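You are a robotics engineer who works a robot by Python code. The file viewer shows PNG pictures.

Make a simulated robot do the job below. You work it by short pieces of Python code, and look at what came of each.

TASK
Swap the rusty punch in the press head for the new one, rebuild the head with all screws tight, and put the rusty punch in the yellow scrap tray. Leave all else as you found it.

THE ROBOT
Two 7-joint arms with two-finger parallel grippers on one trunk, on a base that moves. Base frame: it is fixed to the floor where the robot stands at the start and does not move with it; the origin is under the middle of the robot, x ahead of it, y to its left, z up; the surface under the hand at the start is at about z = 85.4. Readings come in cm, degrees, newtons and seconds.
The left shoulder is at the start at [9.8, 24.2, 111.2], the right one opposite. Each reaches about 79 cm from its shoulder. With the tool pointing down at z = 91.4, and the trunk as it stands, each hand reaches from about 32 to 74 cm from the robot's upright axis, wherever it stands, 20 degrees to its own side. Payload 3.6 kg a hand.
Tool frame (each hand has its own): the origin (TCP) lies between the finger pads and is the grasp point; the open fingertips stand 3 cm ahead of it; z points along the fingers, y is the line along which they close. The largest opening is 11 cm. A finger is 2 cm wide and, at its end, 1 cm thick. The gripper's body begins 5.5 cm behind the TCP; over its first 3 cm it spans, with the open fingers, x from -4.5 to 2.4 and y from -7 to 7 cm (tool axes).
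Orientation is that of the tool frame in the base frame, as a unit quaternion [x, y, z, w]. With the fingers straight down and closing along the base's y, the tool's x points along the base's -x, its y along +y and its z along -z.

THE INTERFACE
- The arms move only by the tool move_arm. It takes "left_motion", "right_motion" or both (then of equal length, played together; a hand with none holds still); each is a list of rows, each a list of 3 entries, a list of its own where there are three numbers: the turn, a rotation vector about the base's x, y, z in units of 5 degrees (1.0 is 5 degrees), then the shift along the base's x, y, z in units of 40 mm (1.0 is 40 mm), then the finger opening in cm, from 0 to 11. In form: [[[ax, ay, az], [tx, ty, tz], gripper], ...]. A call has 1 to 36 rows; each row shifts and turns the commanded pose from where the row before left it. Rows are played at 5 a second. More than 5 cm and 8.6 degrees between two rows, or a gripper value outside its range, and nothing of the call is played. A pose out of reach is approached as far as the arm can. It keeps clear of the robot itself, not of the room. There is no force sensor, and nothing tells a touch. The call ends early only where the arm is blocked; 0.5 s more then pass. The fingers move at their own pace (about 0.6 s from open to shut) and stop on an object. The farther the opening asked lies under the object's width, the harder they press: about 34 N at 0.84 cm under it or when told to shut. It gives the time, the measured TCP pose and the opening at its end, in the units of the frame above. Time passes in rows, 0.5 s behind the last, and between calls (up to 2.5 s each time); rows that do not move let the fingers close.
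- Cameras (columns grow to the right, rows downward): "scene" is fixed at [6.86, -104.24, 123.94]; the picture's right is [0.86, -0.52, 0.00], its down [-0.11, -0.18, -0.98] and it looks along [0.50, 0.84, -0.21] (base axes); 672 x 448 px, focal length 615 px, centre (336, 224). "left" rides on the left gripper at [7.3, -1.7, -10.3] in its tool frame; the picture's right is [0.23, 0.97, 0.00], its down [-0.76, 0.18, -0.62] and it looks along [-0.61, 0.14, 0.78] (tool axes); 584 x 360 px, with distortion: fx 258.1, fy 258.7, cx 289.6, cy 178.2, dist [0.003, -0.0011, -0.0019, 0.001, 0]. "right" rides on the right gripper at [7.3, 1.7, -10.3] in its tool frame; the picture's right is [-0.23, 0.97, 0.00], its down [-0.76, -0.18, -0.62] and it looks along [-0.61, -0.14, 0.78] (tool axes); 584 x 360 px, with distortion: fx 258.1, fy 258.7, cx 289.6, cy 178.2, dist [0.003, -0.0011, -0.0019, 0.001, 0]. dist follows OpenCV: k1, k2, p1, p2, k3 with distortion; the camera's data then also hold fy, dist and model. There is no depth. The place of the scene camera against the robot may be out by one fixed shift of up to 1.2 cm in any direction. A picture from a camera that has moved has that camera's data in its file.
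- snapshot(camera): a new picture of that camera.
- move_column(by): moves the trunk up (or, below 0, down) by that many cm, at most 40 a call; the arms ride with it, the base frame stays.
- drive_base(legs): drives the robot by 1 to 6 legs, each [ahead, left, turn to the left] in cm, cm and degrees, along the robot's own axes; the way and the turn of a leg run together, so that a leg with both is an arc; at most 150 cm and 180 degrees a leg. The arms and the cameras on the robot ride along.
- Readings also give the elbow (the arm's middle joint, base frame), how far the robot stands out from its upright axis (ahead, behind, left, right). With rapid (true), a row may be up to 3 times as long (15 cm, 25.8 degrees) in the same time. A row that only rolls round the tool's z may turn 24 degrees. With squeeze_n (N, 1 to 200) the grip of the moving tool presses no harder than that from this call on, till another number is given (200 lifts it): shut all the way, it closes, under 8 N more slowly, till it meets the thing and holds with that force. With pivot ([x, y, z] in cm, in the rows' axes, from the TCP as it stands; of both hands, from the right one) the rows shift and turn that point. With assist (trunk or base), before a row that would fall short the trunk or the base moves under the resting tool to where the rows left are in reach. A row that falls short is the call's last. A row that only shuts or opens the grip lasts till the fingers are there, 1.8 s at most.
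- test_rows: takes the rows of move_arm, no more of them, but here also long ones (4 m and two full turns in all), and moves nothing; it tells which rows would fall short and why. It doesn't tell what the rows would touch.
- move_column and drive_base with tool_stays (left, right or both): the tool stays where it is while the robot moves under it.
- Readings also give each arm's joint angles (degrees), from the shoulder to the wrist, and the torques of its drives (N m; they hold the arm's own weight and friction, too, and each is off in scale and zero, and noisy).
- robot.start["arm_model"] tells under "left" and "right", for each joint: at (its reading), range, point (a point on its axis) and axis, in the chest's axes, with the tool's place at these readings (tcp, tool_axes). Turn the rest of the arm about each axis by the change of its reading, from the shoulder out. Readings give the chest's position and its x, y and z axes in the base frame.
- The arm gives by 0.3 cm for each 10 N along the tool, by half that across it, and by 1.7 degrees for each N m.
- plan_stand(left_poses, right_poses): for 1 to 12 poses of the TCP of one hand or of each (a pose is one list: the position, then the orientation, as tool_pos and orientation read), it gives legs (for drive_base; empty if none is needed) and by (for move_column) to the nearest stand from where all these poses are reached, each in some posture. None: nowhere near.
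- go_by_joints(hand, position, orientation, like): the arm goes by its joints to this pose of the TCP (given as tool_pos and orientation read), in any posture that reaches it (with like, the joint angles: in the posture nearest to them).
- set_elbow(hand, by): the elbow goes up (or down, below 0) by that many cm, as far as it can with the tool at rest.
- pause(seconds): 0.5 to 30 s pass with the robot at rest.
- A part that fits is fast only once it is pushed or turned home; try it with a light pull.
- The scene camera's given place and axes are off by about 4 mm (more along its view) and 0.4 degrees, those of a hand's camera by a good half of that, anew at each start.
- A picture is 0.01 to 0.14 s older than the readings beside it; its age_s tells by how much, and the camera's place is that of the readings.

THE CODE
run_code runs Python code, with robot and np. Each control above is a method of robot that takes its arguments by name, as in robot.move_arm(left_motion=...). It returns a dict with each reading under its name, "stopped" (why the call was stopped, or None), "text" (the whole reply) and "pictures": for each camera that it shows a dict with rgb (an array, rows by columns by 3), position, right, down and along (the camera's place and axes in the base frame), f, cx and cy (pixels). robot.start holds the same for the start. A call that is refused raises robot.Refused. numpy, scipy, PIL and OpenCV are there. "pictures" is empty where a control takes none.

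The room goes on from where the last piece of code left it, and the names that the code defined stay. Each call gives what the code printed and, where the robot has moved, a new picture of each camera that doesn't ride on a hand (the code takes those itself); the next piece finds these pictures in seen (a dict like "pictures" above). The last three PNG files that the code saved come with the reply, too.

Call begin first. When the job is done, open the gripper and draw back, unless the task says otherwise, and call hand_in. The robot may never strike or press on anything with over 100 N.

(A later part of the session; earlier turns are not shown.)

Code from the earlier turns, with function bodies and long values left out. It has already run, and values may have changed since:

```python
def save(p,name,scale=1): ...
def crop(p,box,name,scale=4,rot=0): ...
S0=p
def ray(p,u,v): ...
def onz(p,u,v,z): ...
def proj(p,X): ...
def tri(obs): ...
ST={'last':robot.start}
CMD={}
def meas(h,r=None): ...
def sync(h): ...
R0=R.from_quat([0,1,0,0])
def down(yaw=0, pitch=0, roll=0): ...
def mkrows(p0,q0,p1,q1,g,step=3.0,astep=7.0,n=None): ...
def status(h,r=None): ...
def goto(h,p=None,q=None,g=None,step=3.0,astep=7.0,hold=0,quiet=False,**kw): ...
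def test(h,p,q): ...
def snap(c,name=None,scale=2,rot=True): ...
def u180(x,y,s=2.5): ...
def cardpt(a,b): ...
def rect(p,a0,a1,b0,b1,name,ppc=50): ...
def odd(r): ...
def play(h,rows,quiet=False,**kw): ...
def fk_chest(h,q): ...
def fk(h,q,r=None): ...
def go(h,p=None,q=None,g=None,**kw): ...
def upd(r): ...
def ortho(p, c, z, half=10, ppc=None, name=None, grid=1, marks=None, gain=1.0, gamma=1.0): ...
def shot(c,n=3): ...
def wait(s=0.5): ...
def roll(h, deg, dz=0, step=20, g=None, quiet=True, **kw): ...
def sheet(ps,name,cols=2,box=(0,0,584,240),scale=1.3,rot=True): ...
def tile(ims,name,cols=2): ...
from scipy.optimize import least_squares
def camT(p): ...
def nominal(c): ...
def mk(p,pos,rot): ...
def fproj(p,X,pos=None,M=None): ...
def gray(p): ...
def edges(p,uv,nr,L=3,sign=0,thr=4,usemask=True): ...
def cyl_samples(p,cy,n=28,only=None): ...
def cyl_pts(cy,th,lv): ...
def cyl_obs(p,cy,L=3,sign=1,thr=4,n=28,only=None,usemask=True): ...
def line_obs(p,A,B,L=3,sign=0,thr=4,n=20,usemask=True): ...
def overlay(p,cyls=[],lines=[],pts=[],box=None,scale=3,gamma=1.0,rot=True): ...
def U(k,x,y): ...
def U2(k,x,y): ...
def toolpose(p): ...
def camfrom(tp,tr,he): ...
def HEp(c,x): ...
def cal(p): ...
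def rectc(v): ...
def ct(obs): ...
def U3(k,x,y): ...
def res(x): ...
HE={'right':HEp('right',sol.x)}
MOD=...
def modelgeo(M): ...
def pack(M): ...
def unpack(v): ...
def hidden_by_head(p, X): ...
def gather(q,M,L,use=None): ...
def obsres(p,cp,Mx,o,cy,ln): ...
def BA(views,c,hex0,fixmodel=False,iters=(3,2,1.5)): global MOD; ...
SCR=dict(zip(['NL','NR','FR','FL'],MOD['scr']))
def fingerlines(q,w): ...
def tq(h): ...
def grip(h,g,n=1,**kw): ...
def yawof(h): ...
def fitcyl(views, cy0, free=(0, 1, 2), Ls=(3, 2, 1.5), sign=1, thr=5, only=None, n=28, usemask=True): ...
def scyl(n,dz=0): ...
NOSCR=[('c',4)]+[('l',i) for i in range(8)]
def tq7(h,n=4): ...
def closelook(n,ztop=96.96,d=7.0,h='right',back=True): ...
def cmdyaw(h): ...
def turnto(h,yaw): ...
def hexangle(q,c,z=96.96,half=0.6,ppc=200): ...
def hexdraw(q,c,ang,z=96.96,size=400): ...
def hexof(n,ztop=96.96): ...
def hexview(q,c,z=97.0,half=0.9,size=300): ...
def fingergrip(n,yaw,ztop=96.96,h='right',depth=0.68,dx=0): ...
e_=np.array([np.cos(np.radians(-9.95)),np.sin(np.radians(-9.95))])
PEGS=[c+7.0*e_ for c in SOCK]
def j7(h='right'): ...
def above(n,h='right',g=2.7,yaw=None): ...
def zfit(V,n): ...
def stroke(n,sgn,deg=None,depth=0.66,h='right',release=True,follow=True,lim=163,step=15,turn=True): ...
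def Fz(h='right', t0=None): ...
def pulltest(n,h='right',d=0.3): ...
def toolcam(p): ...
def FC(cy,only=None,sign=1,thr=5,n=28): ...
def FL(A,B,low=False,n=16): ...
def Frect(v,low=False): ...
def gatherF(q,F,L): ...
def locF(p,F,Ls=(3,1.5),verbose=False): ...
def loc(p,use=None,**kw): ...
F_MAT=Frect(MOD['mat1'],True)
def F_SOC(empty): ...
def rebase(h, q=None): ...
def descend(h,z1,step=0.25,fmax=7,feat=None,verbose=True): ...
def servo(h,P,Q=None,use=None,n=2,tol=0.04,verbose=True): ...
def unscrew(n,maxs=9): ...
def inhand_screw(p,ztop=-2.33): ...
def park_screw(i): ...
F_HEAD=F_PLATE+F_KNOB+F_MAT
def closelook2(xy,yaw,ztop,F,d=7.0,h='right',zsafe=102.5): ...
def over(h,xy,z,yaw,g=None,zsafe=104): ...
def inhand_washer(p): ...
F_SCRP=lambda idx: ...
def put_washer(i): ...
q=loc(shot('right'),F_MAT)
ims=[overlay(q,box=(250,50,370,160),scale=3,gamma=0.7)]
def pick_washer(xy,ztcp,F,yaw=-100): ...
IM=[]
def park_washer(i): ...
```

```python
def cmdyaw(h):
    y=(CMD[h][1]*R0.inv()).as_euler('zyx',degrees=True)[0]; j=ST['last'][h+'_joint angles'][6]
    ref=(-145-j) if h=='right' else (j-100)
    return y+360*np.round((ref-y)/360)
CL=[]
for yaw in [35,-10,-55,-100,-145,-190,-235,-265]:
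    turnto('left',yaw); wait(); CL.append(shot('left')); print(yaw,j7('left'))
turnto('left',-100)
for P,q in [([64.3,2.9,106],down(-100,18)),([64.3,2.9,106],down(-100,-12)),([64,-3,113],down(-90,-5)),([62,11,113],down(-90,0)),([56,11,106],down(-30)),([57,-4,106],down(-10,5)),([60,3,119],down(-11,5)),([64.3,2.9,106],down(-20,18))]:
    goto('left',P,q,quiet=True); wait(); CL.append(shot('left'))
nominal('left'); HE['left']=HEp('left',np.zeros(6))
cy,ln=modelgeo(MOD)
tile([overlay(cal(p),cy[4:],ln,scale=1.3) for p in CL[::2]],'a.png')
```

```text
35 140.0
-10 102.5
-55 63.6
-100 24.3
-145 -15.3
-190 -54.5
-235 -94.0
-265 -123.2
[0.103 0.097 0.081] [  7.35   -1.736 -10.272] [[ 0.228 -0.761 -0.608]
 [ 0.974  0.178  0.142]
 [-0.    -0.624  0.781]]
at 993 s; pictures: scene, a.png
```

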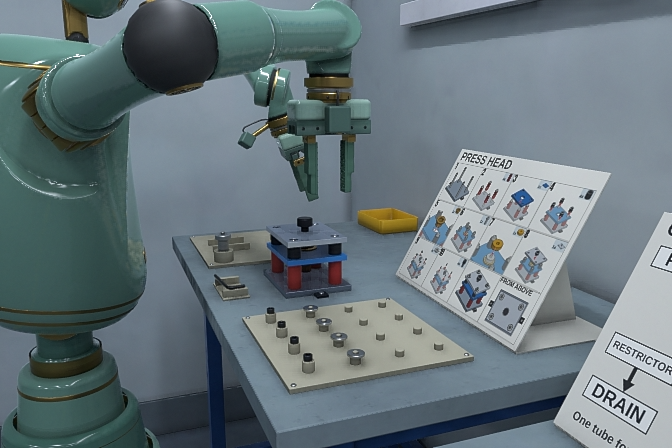

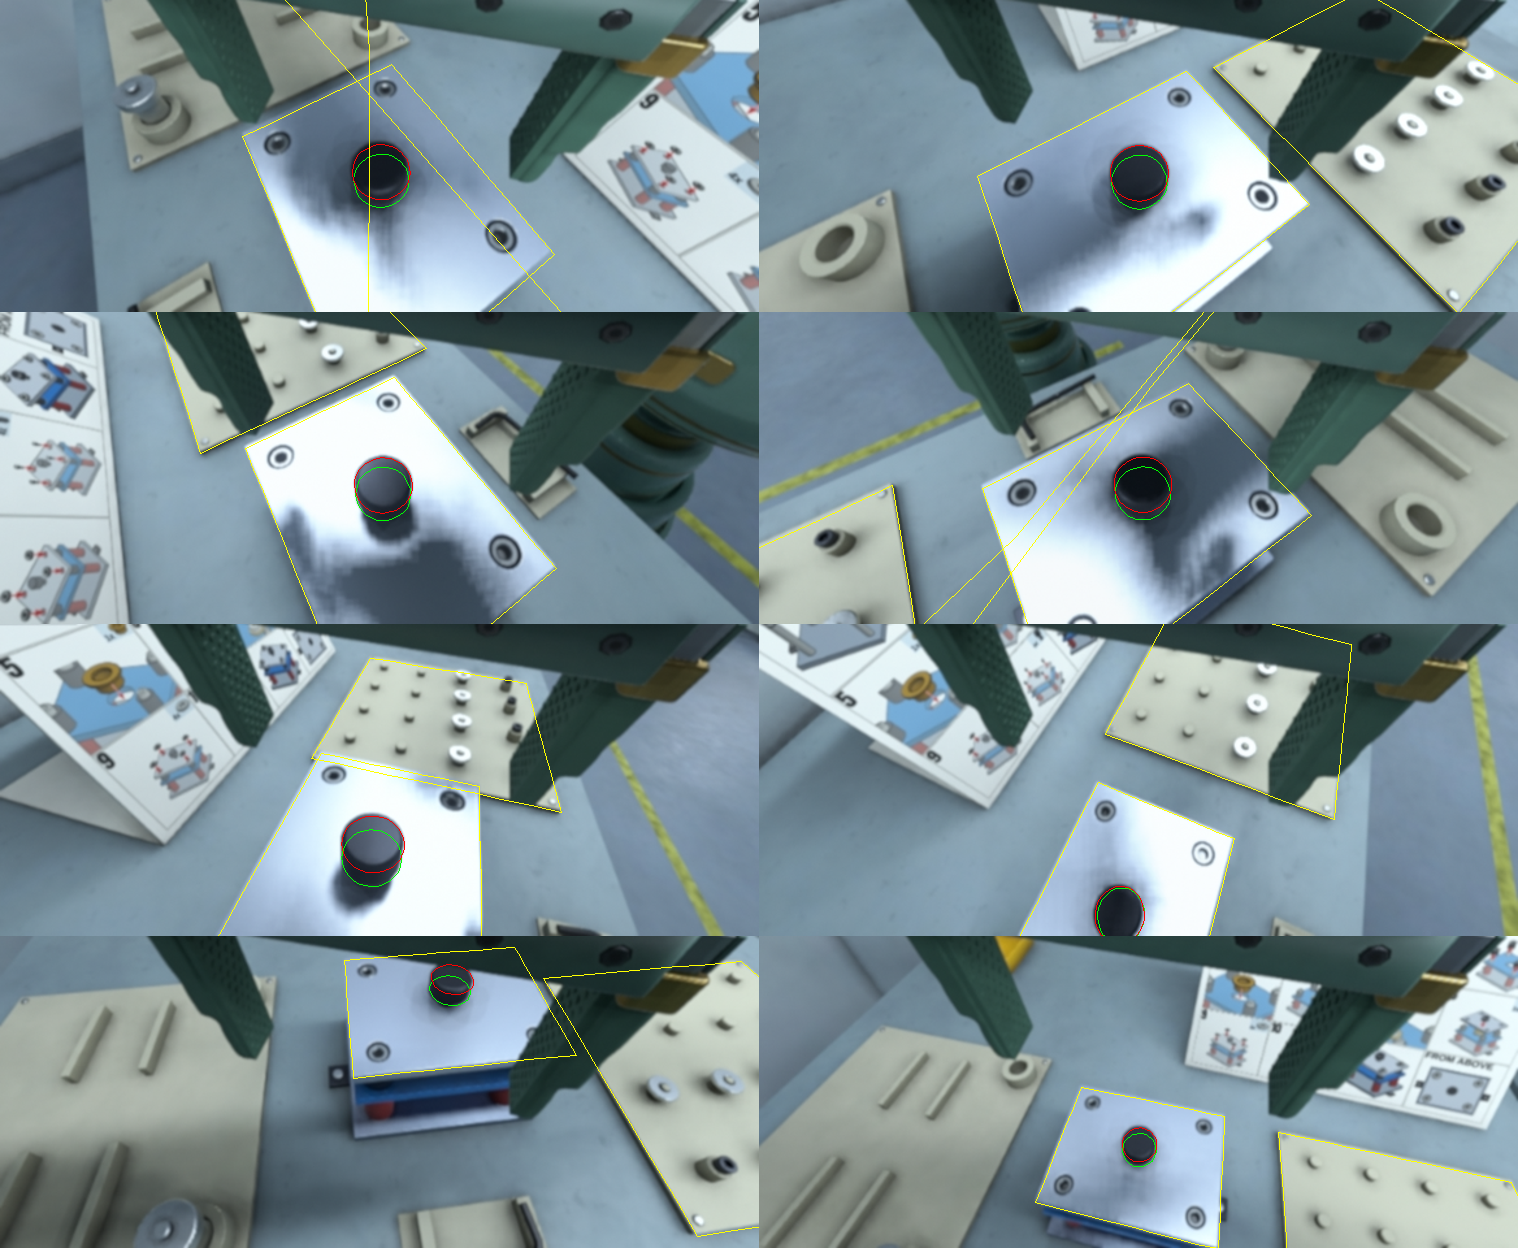

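```python
_gather=gather
def gather(q,M,L,use=None): return _gather(q,M,L,use if use is not None else NOSCR)
xL,dv=BA(CL,'left',np.zeros(6),fixmodel=True,iters=(4,2.5,2)); print(dv.std(0))
V2=[]
for P,q in [([62,22,106],down(-10)),([74,24,102],down(-10,0)),([55,27,100],down(-10,0)),([58,25,100],down(-100,0)),([60,33,100],down(-190,0)),([76,22,99],down(-100,0))]:
    turnto('left',(q*R0.inv()).as_euler('zyx',degrees=True)[0] if abs((q*R0.inv()).as_euler('zyx',degrees=True)[0]-170)>5 else -190)
    goto('left',P,q,quiet=True); wait(); V2.append(loc(shot('left'),F_HEAD)); print(ST['last']['left_joint angles'])
sheet(V2,'a.png')
ortho(V2[0],(67,32),85.8,18,name='b.png',grid=2)
```

```text
L 4 med px 0.14105231825134223 he [-0.017 -0.044  0.014  0.08   0.21  -0.015]
L 2.5 med px 0.13487169283749664 he [-0.01  -0.043  0.015  0.083  0.202 -0.015]
L 2 med px 0.1359044921002331 he [-0.011 -0.043  0.014  0.084  0.205 -0.017]
sd he [0.018 0.017 0.016 0.03  0.035 0.027]
[0.034 0.027 0.039 0.03  0.022 0.033]
Traceback (most recent call last):
  File "code59", line 6, in <module>
    turnto('left',(q*R0.inv()).as_euler('zyx',degrees=True)[0] if abs((q*R0.inv()).as_euler('zyx',degrees=True)[0]-170)>5 else -190)
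    ~~~~~~^^^^^^^^^^^^^^^^^^^^^^^^^^^^^^^^^^^^^^^^^^^^^^^^^^^^^^^^^^^^^^^^^^^^^^^^^^^^^^^^^^^^^^^^^^^^^^^^^^^^^^^^^^^^^^^^^^^^^^^^^^
  File "code32", line 18, in turnto
    if abs(d)>8: roll(h,d,step=22)
                 ~~~~^^^^^^^^^^^^^
  File "code15", line 13, in roll
    return play(h,[[[0,0,deg/n/5],[0,0,dz/n/4],float(g)]]*n,quiet,**kw)
  File "code9", line 9, in play
    r=robot.move_arm(**{h+'_motion':ch},**kw); ST['last']=r
Refused: row 1 steps farther than a row can; nothing moved
at 993 s; pictures: scene
```

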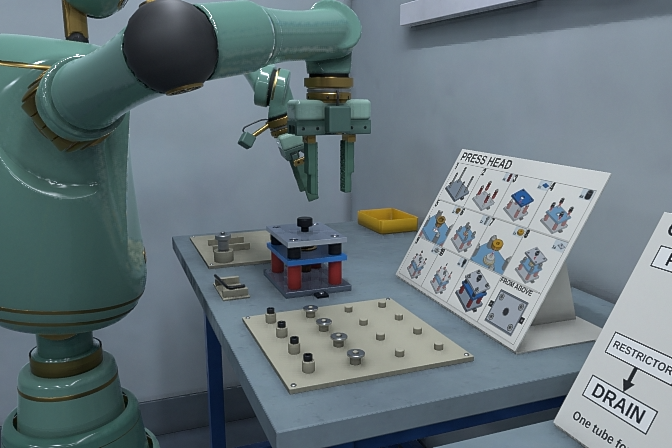

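```python
goto('left',[64,10,107],down(-10),quiet=True)
V2=[]
for P,yaw in [([62,22,106],-10),([74,24,102],-10),([55,27,100],-10),([58,25,100],-100),([60,33,100],-190),([76,22,99],-100)]:
    turnto('left',yaw)
    goto('left',P,down(yaw),quiet=True); wait(); V2.append(loc(shot('left'),F_HEAD)); print(ST['last']['left_joint angles'])
sheet(V2,'a.png')
ortho(V2[0],(67,32),85.8,18,name='b.png',grid=2)
```

```text
[130.5, 37.2, -122.7, 119.8, 131.4, -80.8, 96.1]
[117.9, 34.9, -121.4, 93.4, 130.8, -83.6, 76.5]
[125.2, 47.6, -126.8, 138.7, 113.2, -77.9, 108.4]
[113.9, 47.2, -114.1, 131.1, 116.7, -87.4, 18.5]
[102.9, 65.4, -102.5, 131.2, 118.4, -100.0, -82.0]
[100.1, 33.0, -102.9, 84.0, 122.8, -94.9, -9.7]
at 1012 s; pictures: scene, a.png, b.png
```

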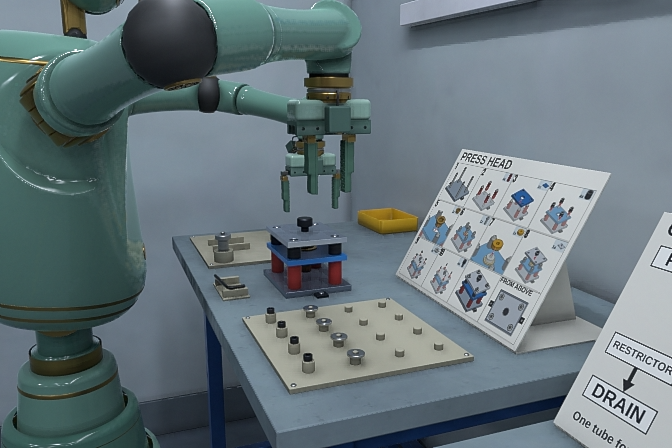

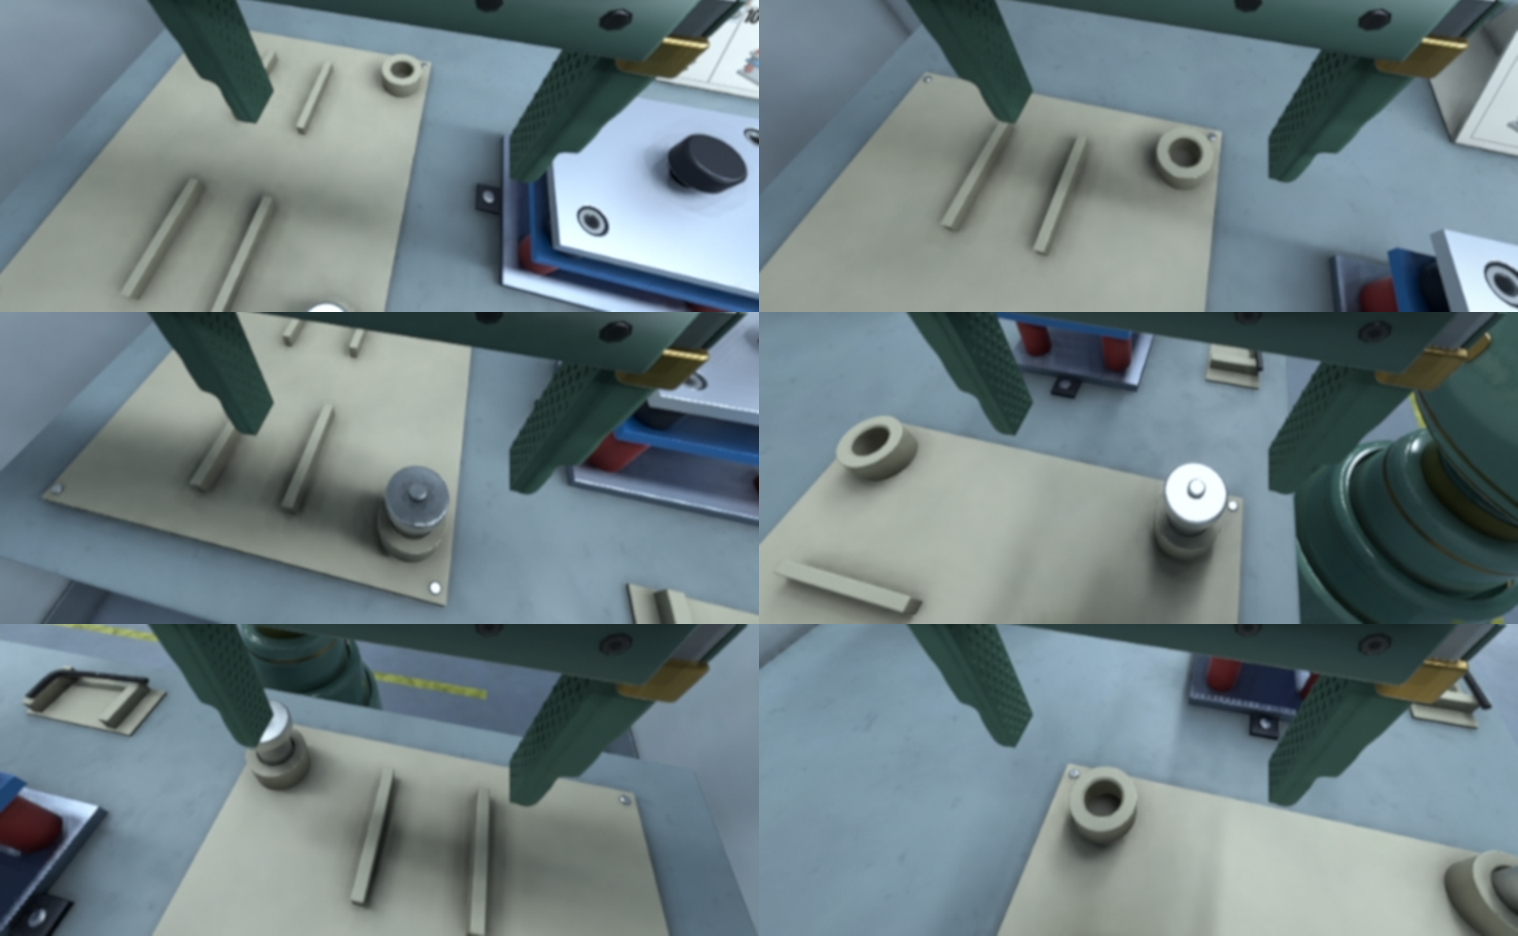

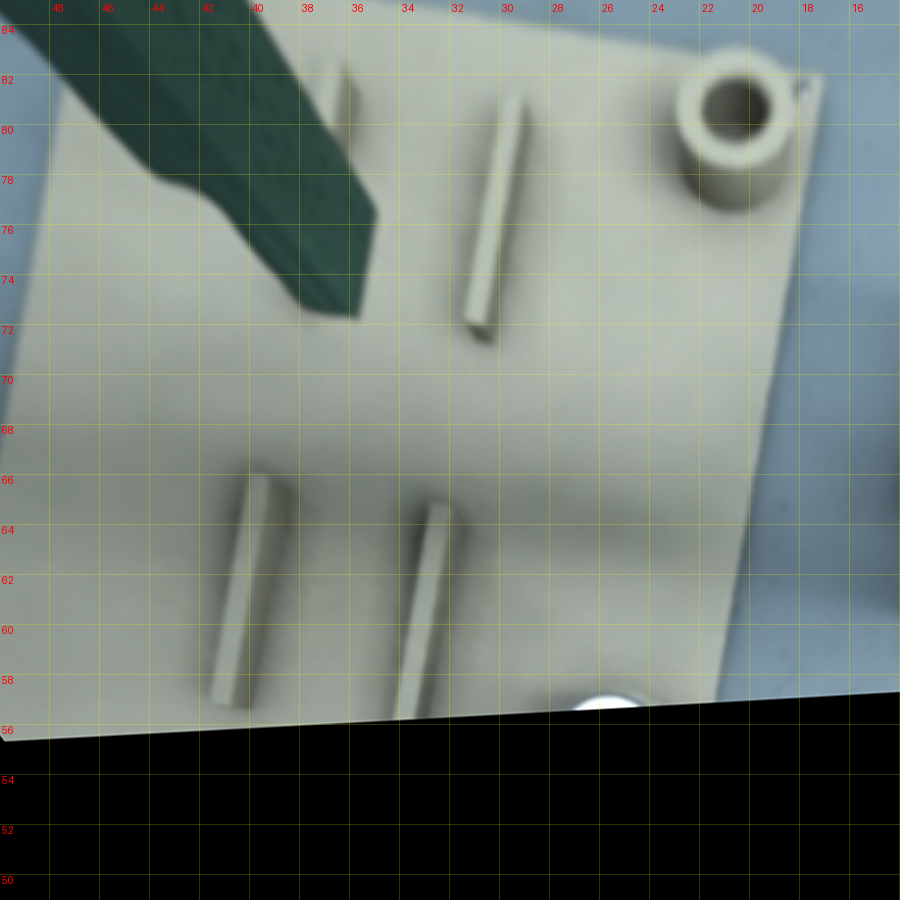

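```python
def fitrect(views,v0,free,Ls=(4,2.5,2),low=False,edges_=(0,1,2,3),n=16):
    v=np.array(v0,float); free=list(free)
    for L in Ls:
        C=rectc(v); O=[]
        for q in views:
            for i in edges_:
                A,B=C[i],C[(i+1)%4]; s_,e,nr=line_obs(q,A,B,L=L,thr=3,n=n)
                if low and len(s_): k=~hidden_by_head(q,A+s_[:,None]*(B-A)); s_,e,nr=s_[k],e[k],nr[k]
                if len(s_)>2: O.append((q,i,s_,e,nr))
        def f(w):
            vv=v.copy(); vv[free]=w; C=rectc(vv)
            return np.concatenate([((fproj(q,C[i]+s_[:,None]*(C[(i+1)%4]-C[i]))-e)*nr).sum(1) for q,i,s_,e,nr in O]+[(w-np.array(v0)[free])*.05])
        s2=least_squares(f,v[free],loss='cauchy',f_scale=.4); v[free]=s2.x
    return v,float(np.median(abs(s2.fun))),len(s2.fun)
def W(k,x,y): return (V2[k],584-(x-759*(k%2))/1.3-.5,240-(y-312*(k//2))/1.3-.5)
r=fitrect(V2,[69.75,34.45,-9.95,15,15,85.8],(0,1,2,3,4,5),low=True); print(r); MAT2=r[0]
F_MAT2=Frect(MAT2,True)
V2=[loc(p,F_HEAD+F_MAT2) for p in V2]
print('socket top',tri([W(0,402,68),W(1,1186,152),W(3,870,441),W(5,1102,793)]))
print('pin top',tri([W(2,418,491),W(3,1196,487)]),'rail ends',tri([W(0,130,292),W(2,201,483)]),tri([W(2,289,505),W(4,388,772)]),tri([W(0,265,198),W(2,328,406),W(4,359,898)]),tri([W(0,302,127),W(1,1041,248),W(2,357,350)]))
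r=fitcyl(V2,(78.6,21,86,88.0,1.25),free=(0,1,3,4),only='fulltop',Ls=(5,3,2),thr=3,n=40); print(r); SP=r[0]
r=fitcyl([V2[2],V2[3]],(54.7,25.6,90.5,91.5,1.7),free=(0,1,3,4),only='fulltop',sign=0,Ls=(6,4,2),thr=3,n=40); print(r); NP=r[0]
tile([overlay(q,[SP,NP],[(f['A'],f['B']) for f in F_MAT2],scale=1.3) for q in V2],'a.png')
crop(S0,(205,222,245,272),'b.png',16)
```

```text
(array([69.845, 34.5  , -9.873, 15.056, 15.099, 85.646]), 0.19694941684082629, 147)
socket top (array([78.648, 20.646, 88.235]), [0.08, 0.08, 0.13, 0.19])
pin top (array([54.996, 24.864, 92.581]), [0.0, 0.0]) rail ends (array([56.922, 40.03 , 87.199]), [0.05, 0.05]) (array([55.696, 33.327, 87.166]), [0.03, 0.03]) (array([64.093, 31.998, 87.427]), [0.07, 0.1, 0.06]) (array([71.428, 30.447, 86.965]), [0.05, 0.17, 0.22])
(array([78.596, 20.705, 86.   , 88.112,  1.253]), 0.18481428128819044, 158)
(array([54.514, 25.573, 90.5  , 91.673,  1.566]), 0.5688675000436578, 39)
at 1012 s; pictures: a.png, b.png
```

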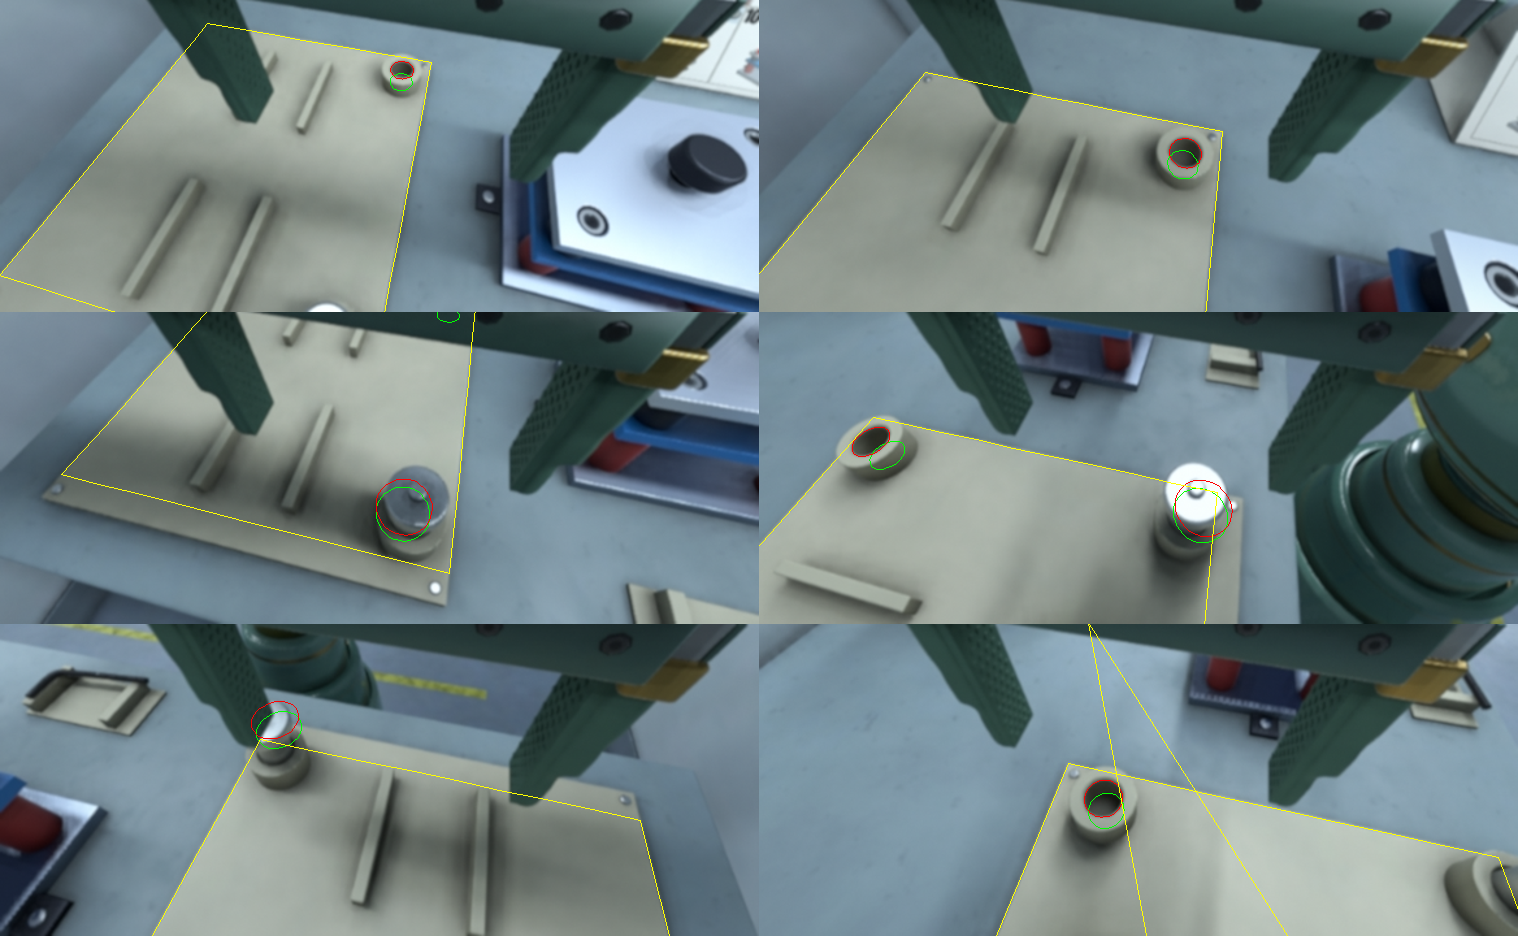

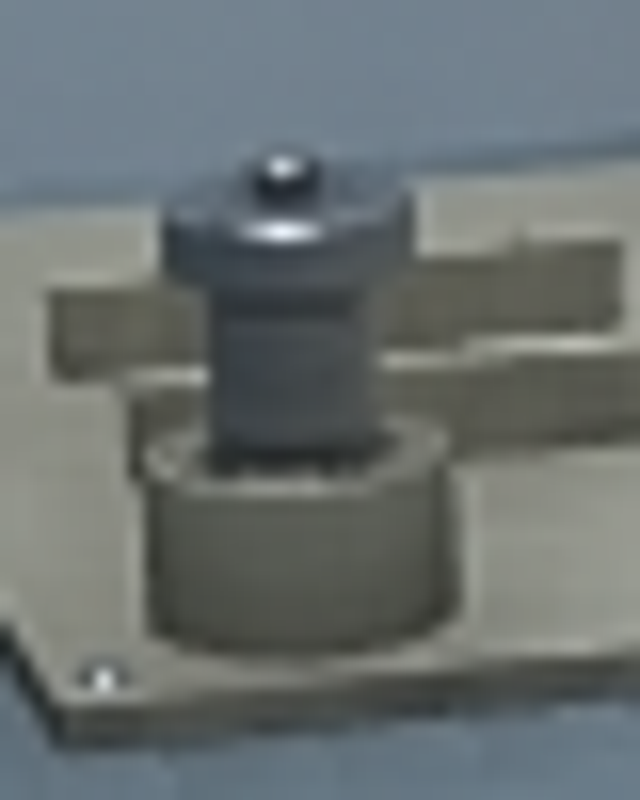

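```python
MAT2[:2]-=e_*1.0; MAT2[3]=16.05
r=fitrect(V2,MAT2,(0,1,2,3,4,5),low=True); print(r); MAT2=r[0]; F_MAT2=Frect(MAT2,True)
V2=[loc(p,F_HEAD+F_MAT2) for p in V2]
r=fitcyl([V2[2],V2[3]],(54.96,24.87,91.2,92.1,1.7),free=(0,1,3,4),only='fulltop',sign=0,Ls=(4,3,2),thr=3,n=40); print(r); NP=r[0]
r=fitcyl(V2,SP,free=(0,1,3,4),only='fulltop',Ls=(3,2),thr=3,n=40); print(r); SP=r[0]
C0=MOD['plate'][:2].copy()
F_ALL=F_HEAD+F_MAT2
over('left',C0,102.5,-100,g=5)
q=servo('left',[*C0,102.5],down(-100),use=F_ALL,n=1)
print(fitrect([q],MOD['plate'],(0,1,2)))
goto('left',[*C0,99.6],step=1,quiet=True); wait()
q=servo('left',[*C0,99.6],down(-100),use=F_ALL,n=3)
t0=np.array(tq('left')); grip('left',3.6,quiet=True); grip('left',0); wait(); print(Fz('left',t0))
qg=loc(shot('left'),F_ALL,verbose=True); overlay(qg,scale=2.5).save('a.png')
```

```text
(array([68.882, 34.642, -9.901, 15.978, 15.045, 85.711]), 0.11646615909685465, 170)
(array([55.004, 24.917, 91.2  , 92.208,  1.664]), 0.187009660591086, 73)
(array([78.571, 20.721, 86.   , 88.154,  1.25 ]), 0.17192933171075037, 158)
 servo err [-0.113 -0.099  0.13 ] [ 0.051 -0.156 -0.021]
 servo err [-0.045  0.106 -0.038] [ 0.038 -0.125 -0.027]
(array([ 64.324,   2.947, -10.023,   5.969,   7.986,  95.803]), 0.0961959011511524, 35)
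 servo err [-0.   -0.02 -0.04] [-0.027 -0.08  -0.037]
 servo err [-0.02  -0.007  0.018] [-0.063 -0.128 -0.036]
left t=1020.2 pos [64.25  3.01 99.63] err [-0.091  0.076  0.048] rerr [-0.151 -0.202 -0.014] w 3.13 stopped None
[ 0.786 -0.988  1.421]
loc d [ 0.105 -0.061 -0.007  0.009 -0.002  0.012] n 53 tool [64.364  2.993 99.589]
at 1021 s; pictures: scene, a.png
```

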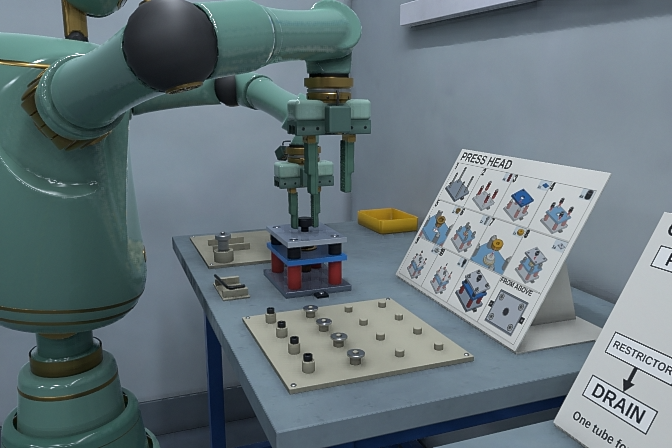

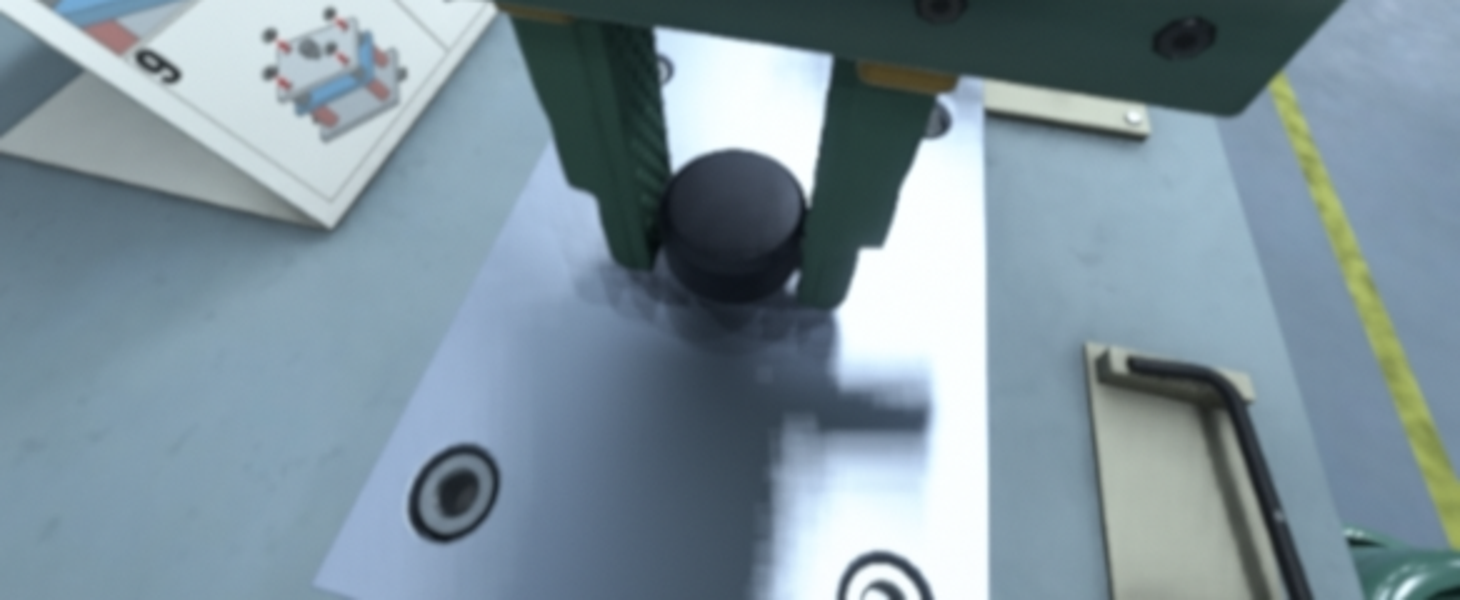

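```python
grip('left',0,squeeze_n=200); wait()
def ascend(h,z1,step=0.2,fmax=15,t0=None):
    if t0 is None: wait(); t0=np.array(tq(h))
    while CMD[h][0][2]<z1-1e-3:
        d=min(step,z1-CMD[h][0][2]); play(h,[[[0,0,0],[0,0,d/4],CMD[h][2]]],quiet=True); F=Fz(h,t0)
        print('  ',round(CMD[h][0][2],2),meas(h)[0],F.round(1),ST['last'][h+'_width'])
        if -F[2]>fmax: print('binds'); return False
    return True
ok=ascend('left',101.4,0.2,16,t0)
q=loc(shot('left'),F_MAT+F_MAT2); overlay(q,scale=2.5).save('a.png')
crop(shot('scene'),(255,195,360,300),'b.png',8)
```

```text
left t=1021.0 pos [64.22  3.03 99.63] err [-0.121  0.096  0.048] rerr [-0.151 -0.202 -0.014] w 3.13 stopped None
   99.78 [64.3   3.01 99.55] [-0.7  0.5 -4.3] 3.13
   99.98 [64.29  3.02 99.73] [ 0.  -0.5 -6.3] 3.13
   100.18 [64.3   2.92 99.94] [-2.3  0.3 -7.1] 3.13
   100.38 [ 64.51   2.99 100.18] [-0.2 -0.1 -5.9] 3.13
   100.58 [ 64.37   2.9  100.41] [-0.1 -0.  -6. ] 3.13
   100.78 [ 64.49   2.96 100.73] [ 0.5 -0.9 -6.3] 3.13
   100.98 [ 64.34   2.9  101.09] [ 0.3 -0.5 -6.2] 3.13
   101.18 [ 64.41   3.04 101.36] [-0.1  0.1 -5.3] 3.13
   101.38 [ 64.54   2.97 101.31] [ 0.  -0.3 -6.2] 3.13
   101.4 [ 64.31   3.04 101.36] [-0.7  0.6 -5. ] 3.13
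at 1027 s; pictures: scene, a.png, b.png
```

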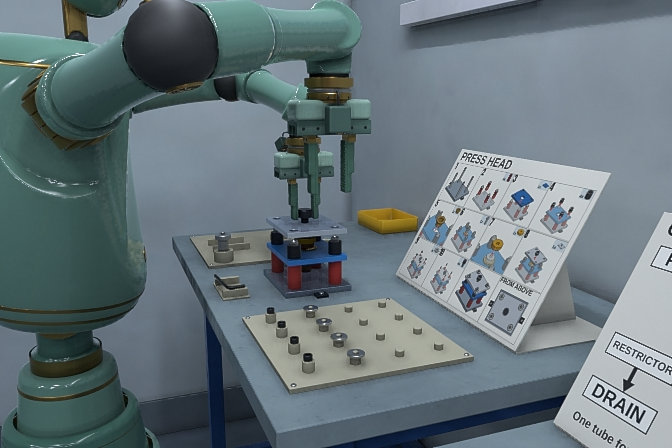

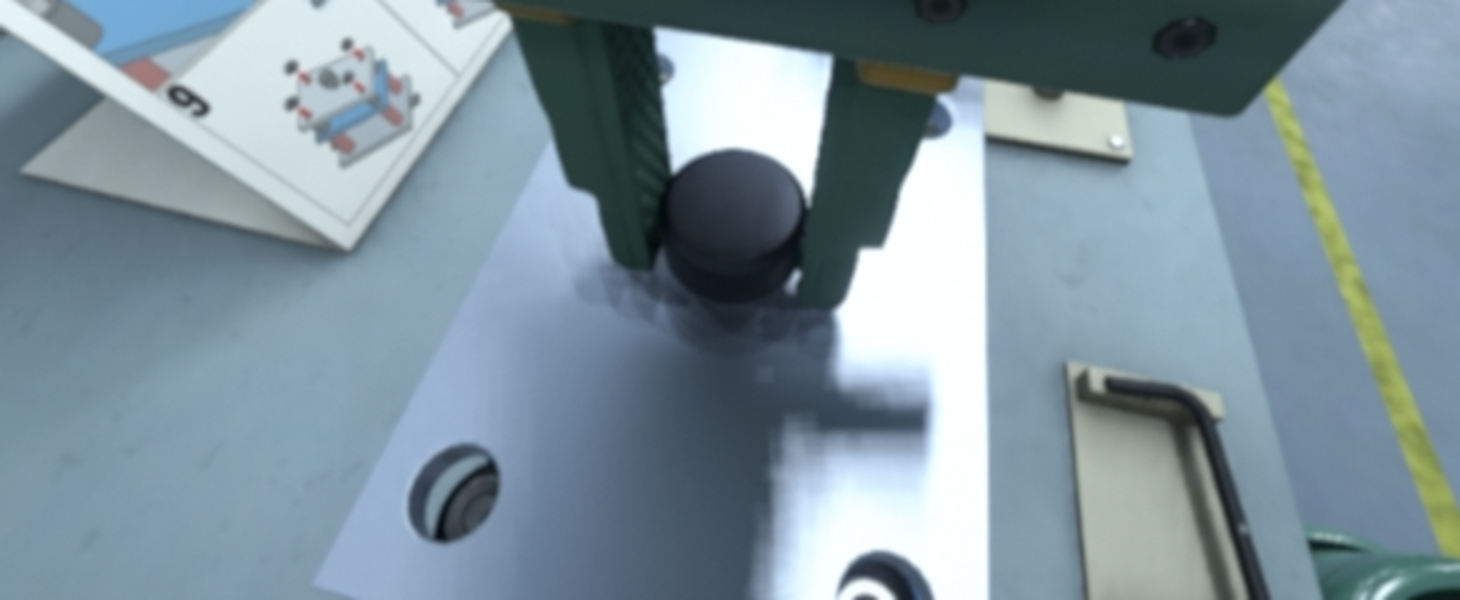

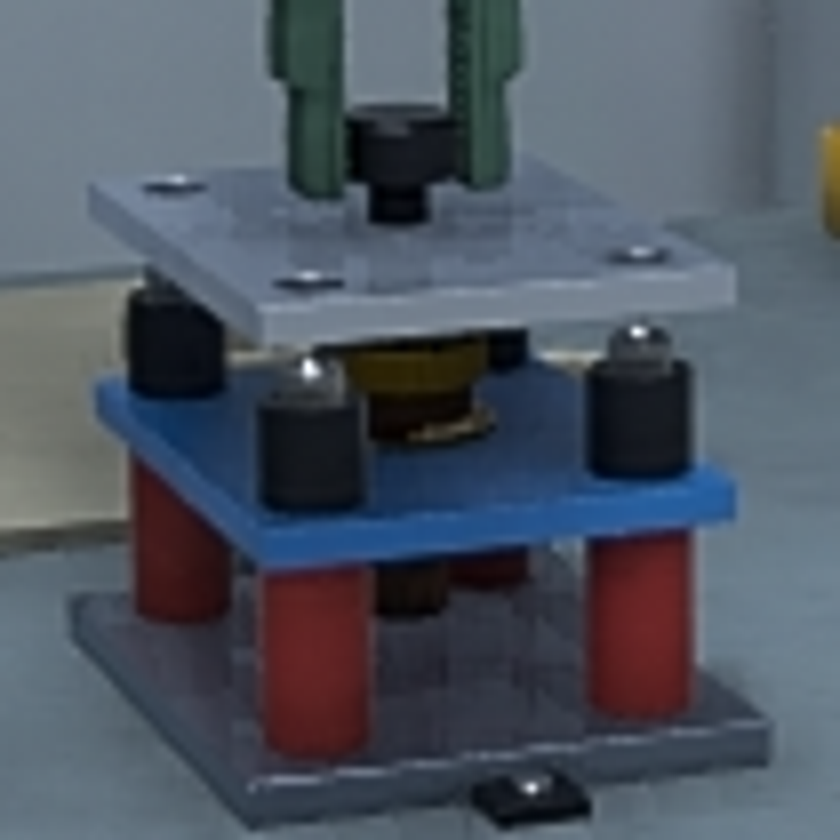

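```python
RAIL=np.array([60.65,36.1])
goto('left',[*C0,104],step=1,quiet=True); goto('left',[*RAIL,104],step=2); goto('left',[*RAIL,96],step=1.5); wait()
print(ST['last']['left_joint angles'])
overlay(shot('left'),scale=2.5).save('a.png'); crop(shot('scene'),(170,170,300,290),'b.png',7)
```

```text
left t=1031.7 pos [ 60.52  35.88 103.85] err [-0.13 -0.22 -0.15] rerr [-0.327 -0.349 -0.014] w 3.13 stopped None
left t=1033.4 pos [60.74 36.11 96.11] err [0.09 0.01 0.11] rerr [-0.313 -0.188 -0.014] w 3.13 stopped None
[106.3, 69.4, -113.8, 129.4, 109.6, -90.7, -1.5]
at 1034 s; pictures: scene, a.png, b.png
```

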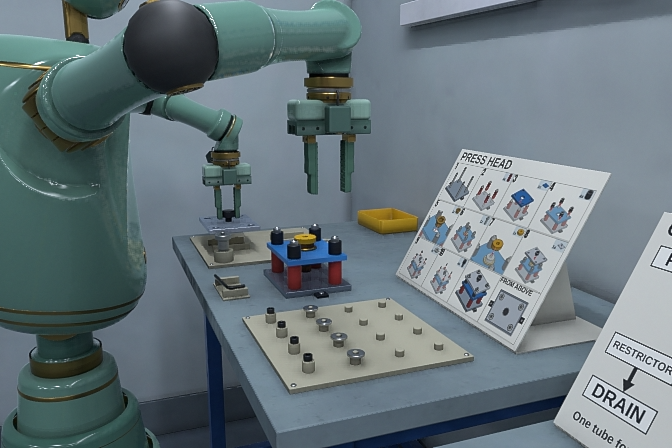

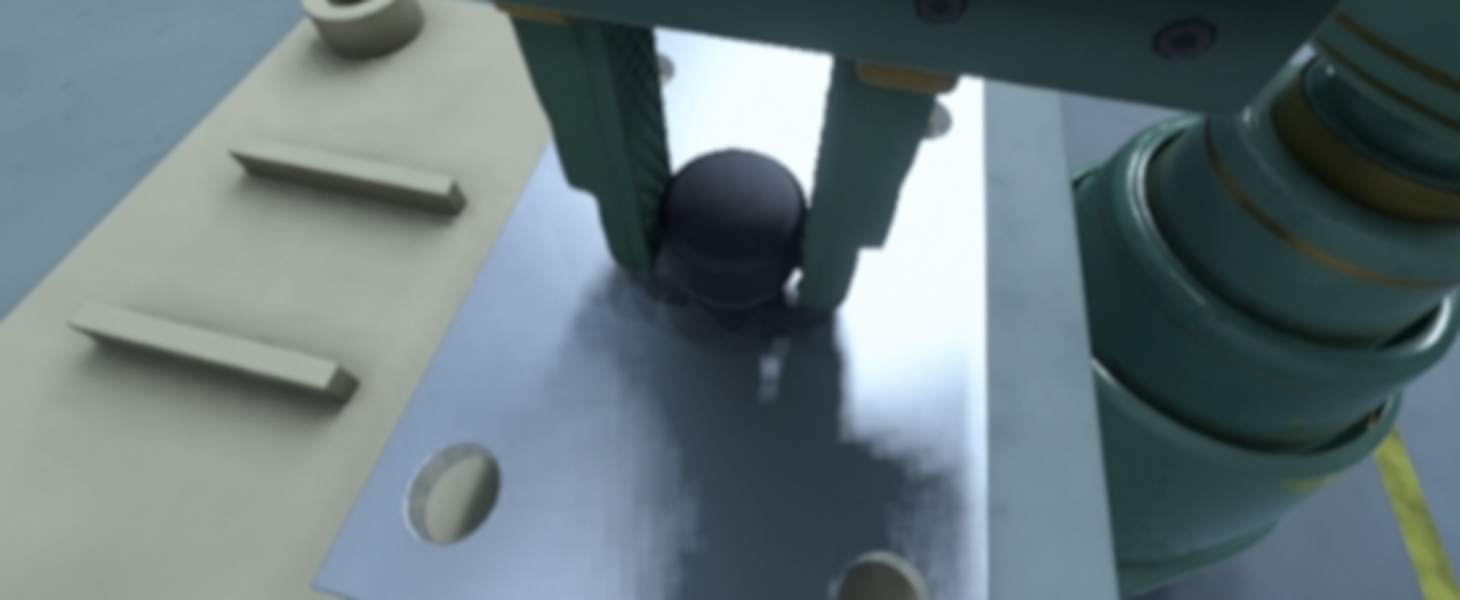

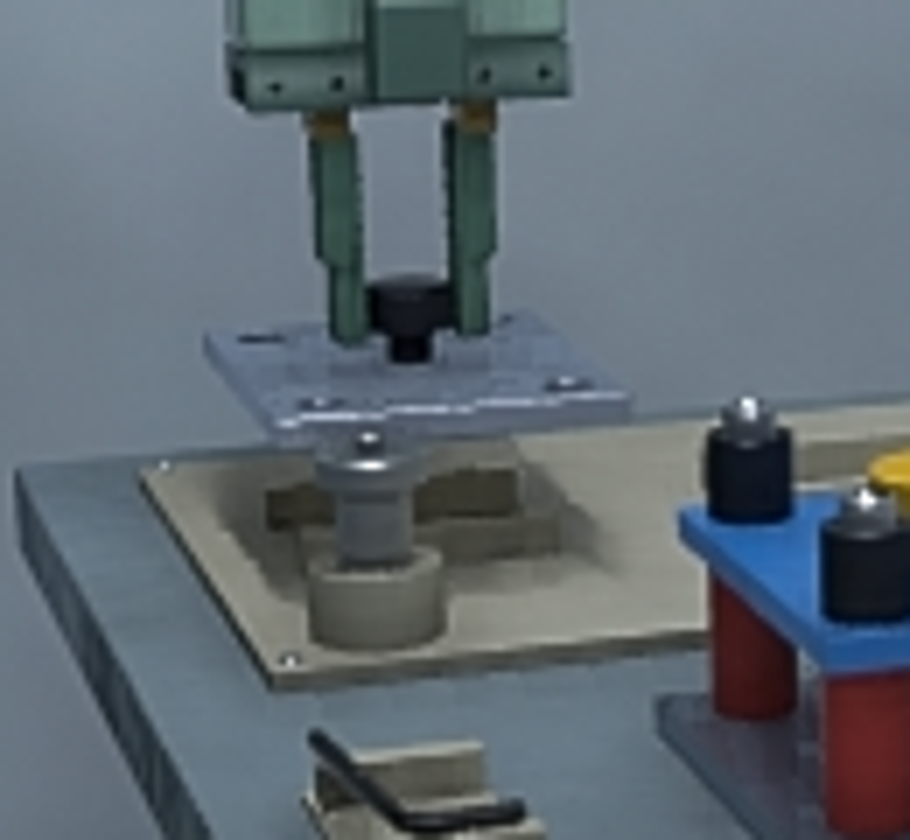

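```python
goto('left',[*RAIL,92.8],step=1,quiet=True)
ok=descend('left',91.3,step=0.15,fmax=4)
assert not ok
ZPL=meas('left')[0][2]
grip('left',5.5,quiet=True); wait(); goto('left',[*RAIL,97],step=1.5,quiet=True); goto('left',[*RAIL,104],quiet=True)
VH=[]
for P,Q in [([64.3,2.9,104],down(-100,0)),([64.3,2.9,104],down(-100,20)),([64.3,2.9,104],down(-10,0)),([64.3,2.9,104],down(-10,20))]:
    goto('left',P,Q,g=11,quiet=True); wait(); VH.append(loc(shot('left'),F_MAT+F_MAT2))
sheet(VH,'a.png')
crop(shot('scene',4),(255,205,360,305),'b.png',9)
```

```text
92.65 92.71 [0.0, 0.0, 0.1]
   92.5 92.6 [0.0, 0.0, 0.2]
   92.35 92.4 [-0.1, 0.3, 0.5]
   92.2 92.22 [-0.1, 0.2, 0.6]
   92.05 92.13 [0.7, -0.4, 1.2]
   91.9 92.14 [-0.4, 1.2, 4.1]
  contact [0.1 0.5 4.7]
at 1053 s; pictures: scene, a.png, b.png
```

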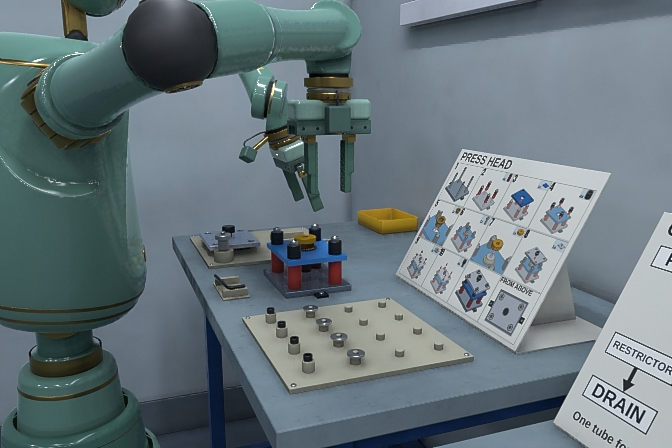

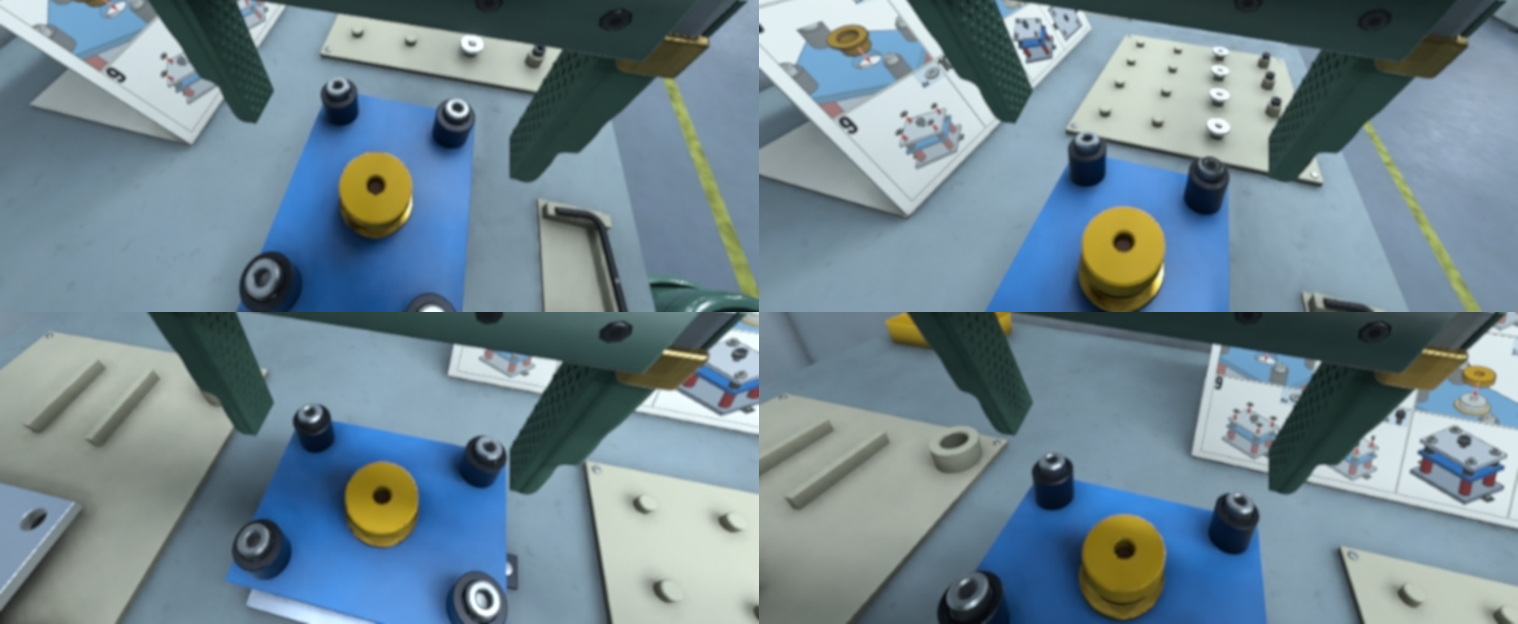

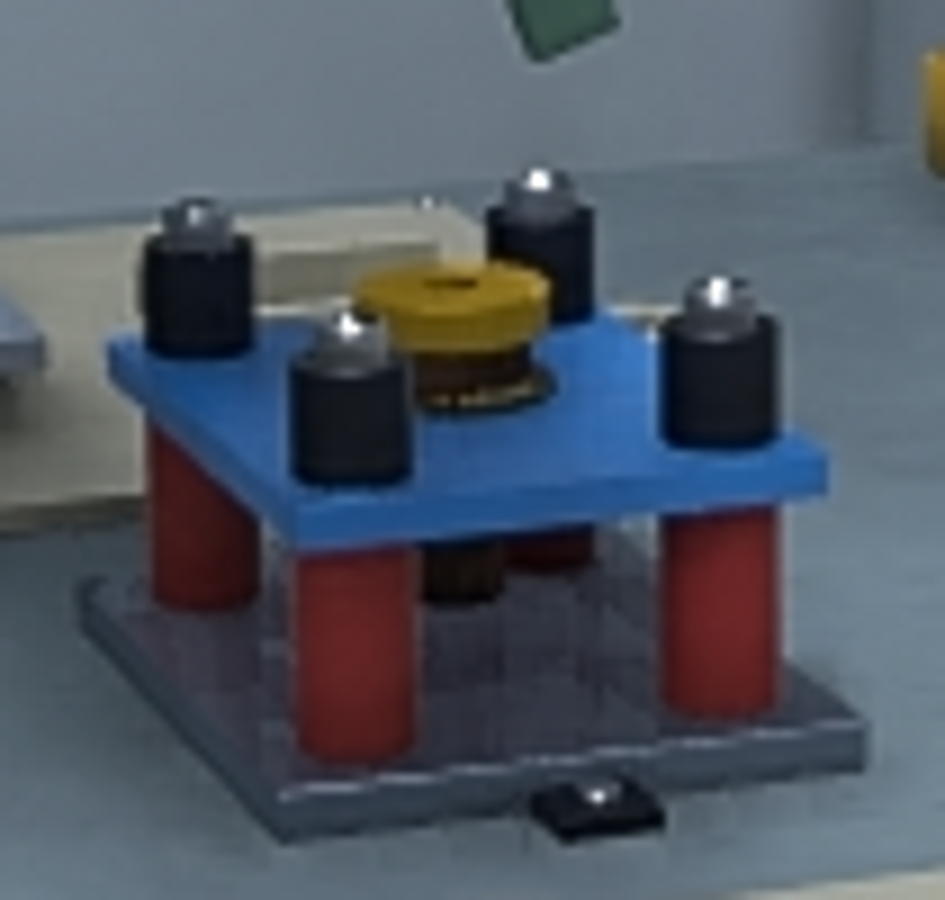

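```python
r=fitrect(VH,[*C0,-9.97,5.97,7.99,92.4],(0,1,2,3,4,5),Ls=(5,3,2)); print(r); BLUE=r[0]
r=fitcyl(VH,(*C0,93.7,94.7,2.2),free=(0,1,3,4),only='top',sign=0,Ls=(5,3,2),thr=3,n=48); print(r); PAD=r[0]
SPC={}
for n in SCR:
    r=fitcyl(VH,(*SCR[n],92.4,94.8,1.2),free=(0,1,3),Ls=(4,2),thr=3); print(n,r); SPC[n]=r[0]
F_BLUE=Frect(BLUE)
Sx=shot('scene',4)
tile([overlay(q,[PAD]+list(SPC.values()),[(f['A'],f['B']) for f in F_BLUE],box=(150,0,450,200),scale=2.6) for q in VH],'a.png')
overlay(Sx,[PAD]+list(SPC.values()),[(f['A'],f['B']) for f in F_BLUE],box=(255,205,360,305),scale=9,rot=False).save('b.png')
```

```text
(array([64.319,  2.919, -9.797,  6.027,  8.022, 92.076]), 0.2189504048703016, 135)
(array([64.31 ,  2.891, 93.7  , 94.705,  2.218]), 0.17304022913882788, 83)
NL (array([61.216,  9.545, 92.4  , 94.8  ,  1.324]), 0.24405029024558028, 53)
NR (array([59.164, -2.264, 92.4  , 94.8  ,  1.348]), 0.22097291182844048, 66)
FR (array([67.401, -3.687, 92.4  , 94.8  ,  1.32 ]), 0.2846889731099873, 101)
FL (array([69.483,  8.136, 92.4  , 94.8  ,  1.327]), 0.342491642967846, 73)
at 1053 s; pictures: a.png, b.png
```

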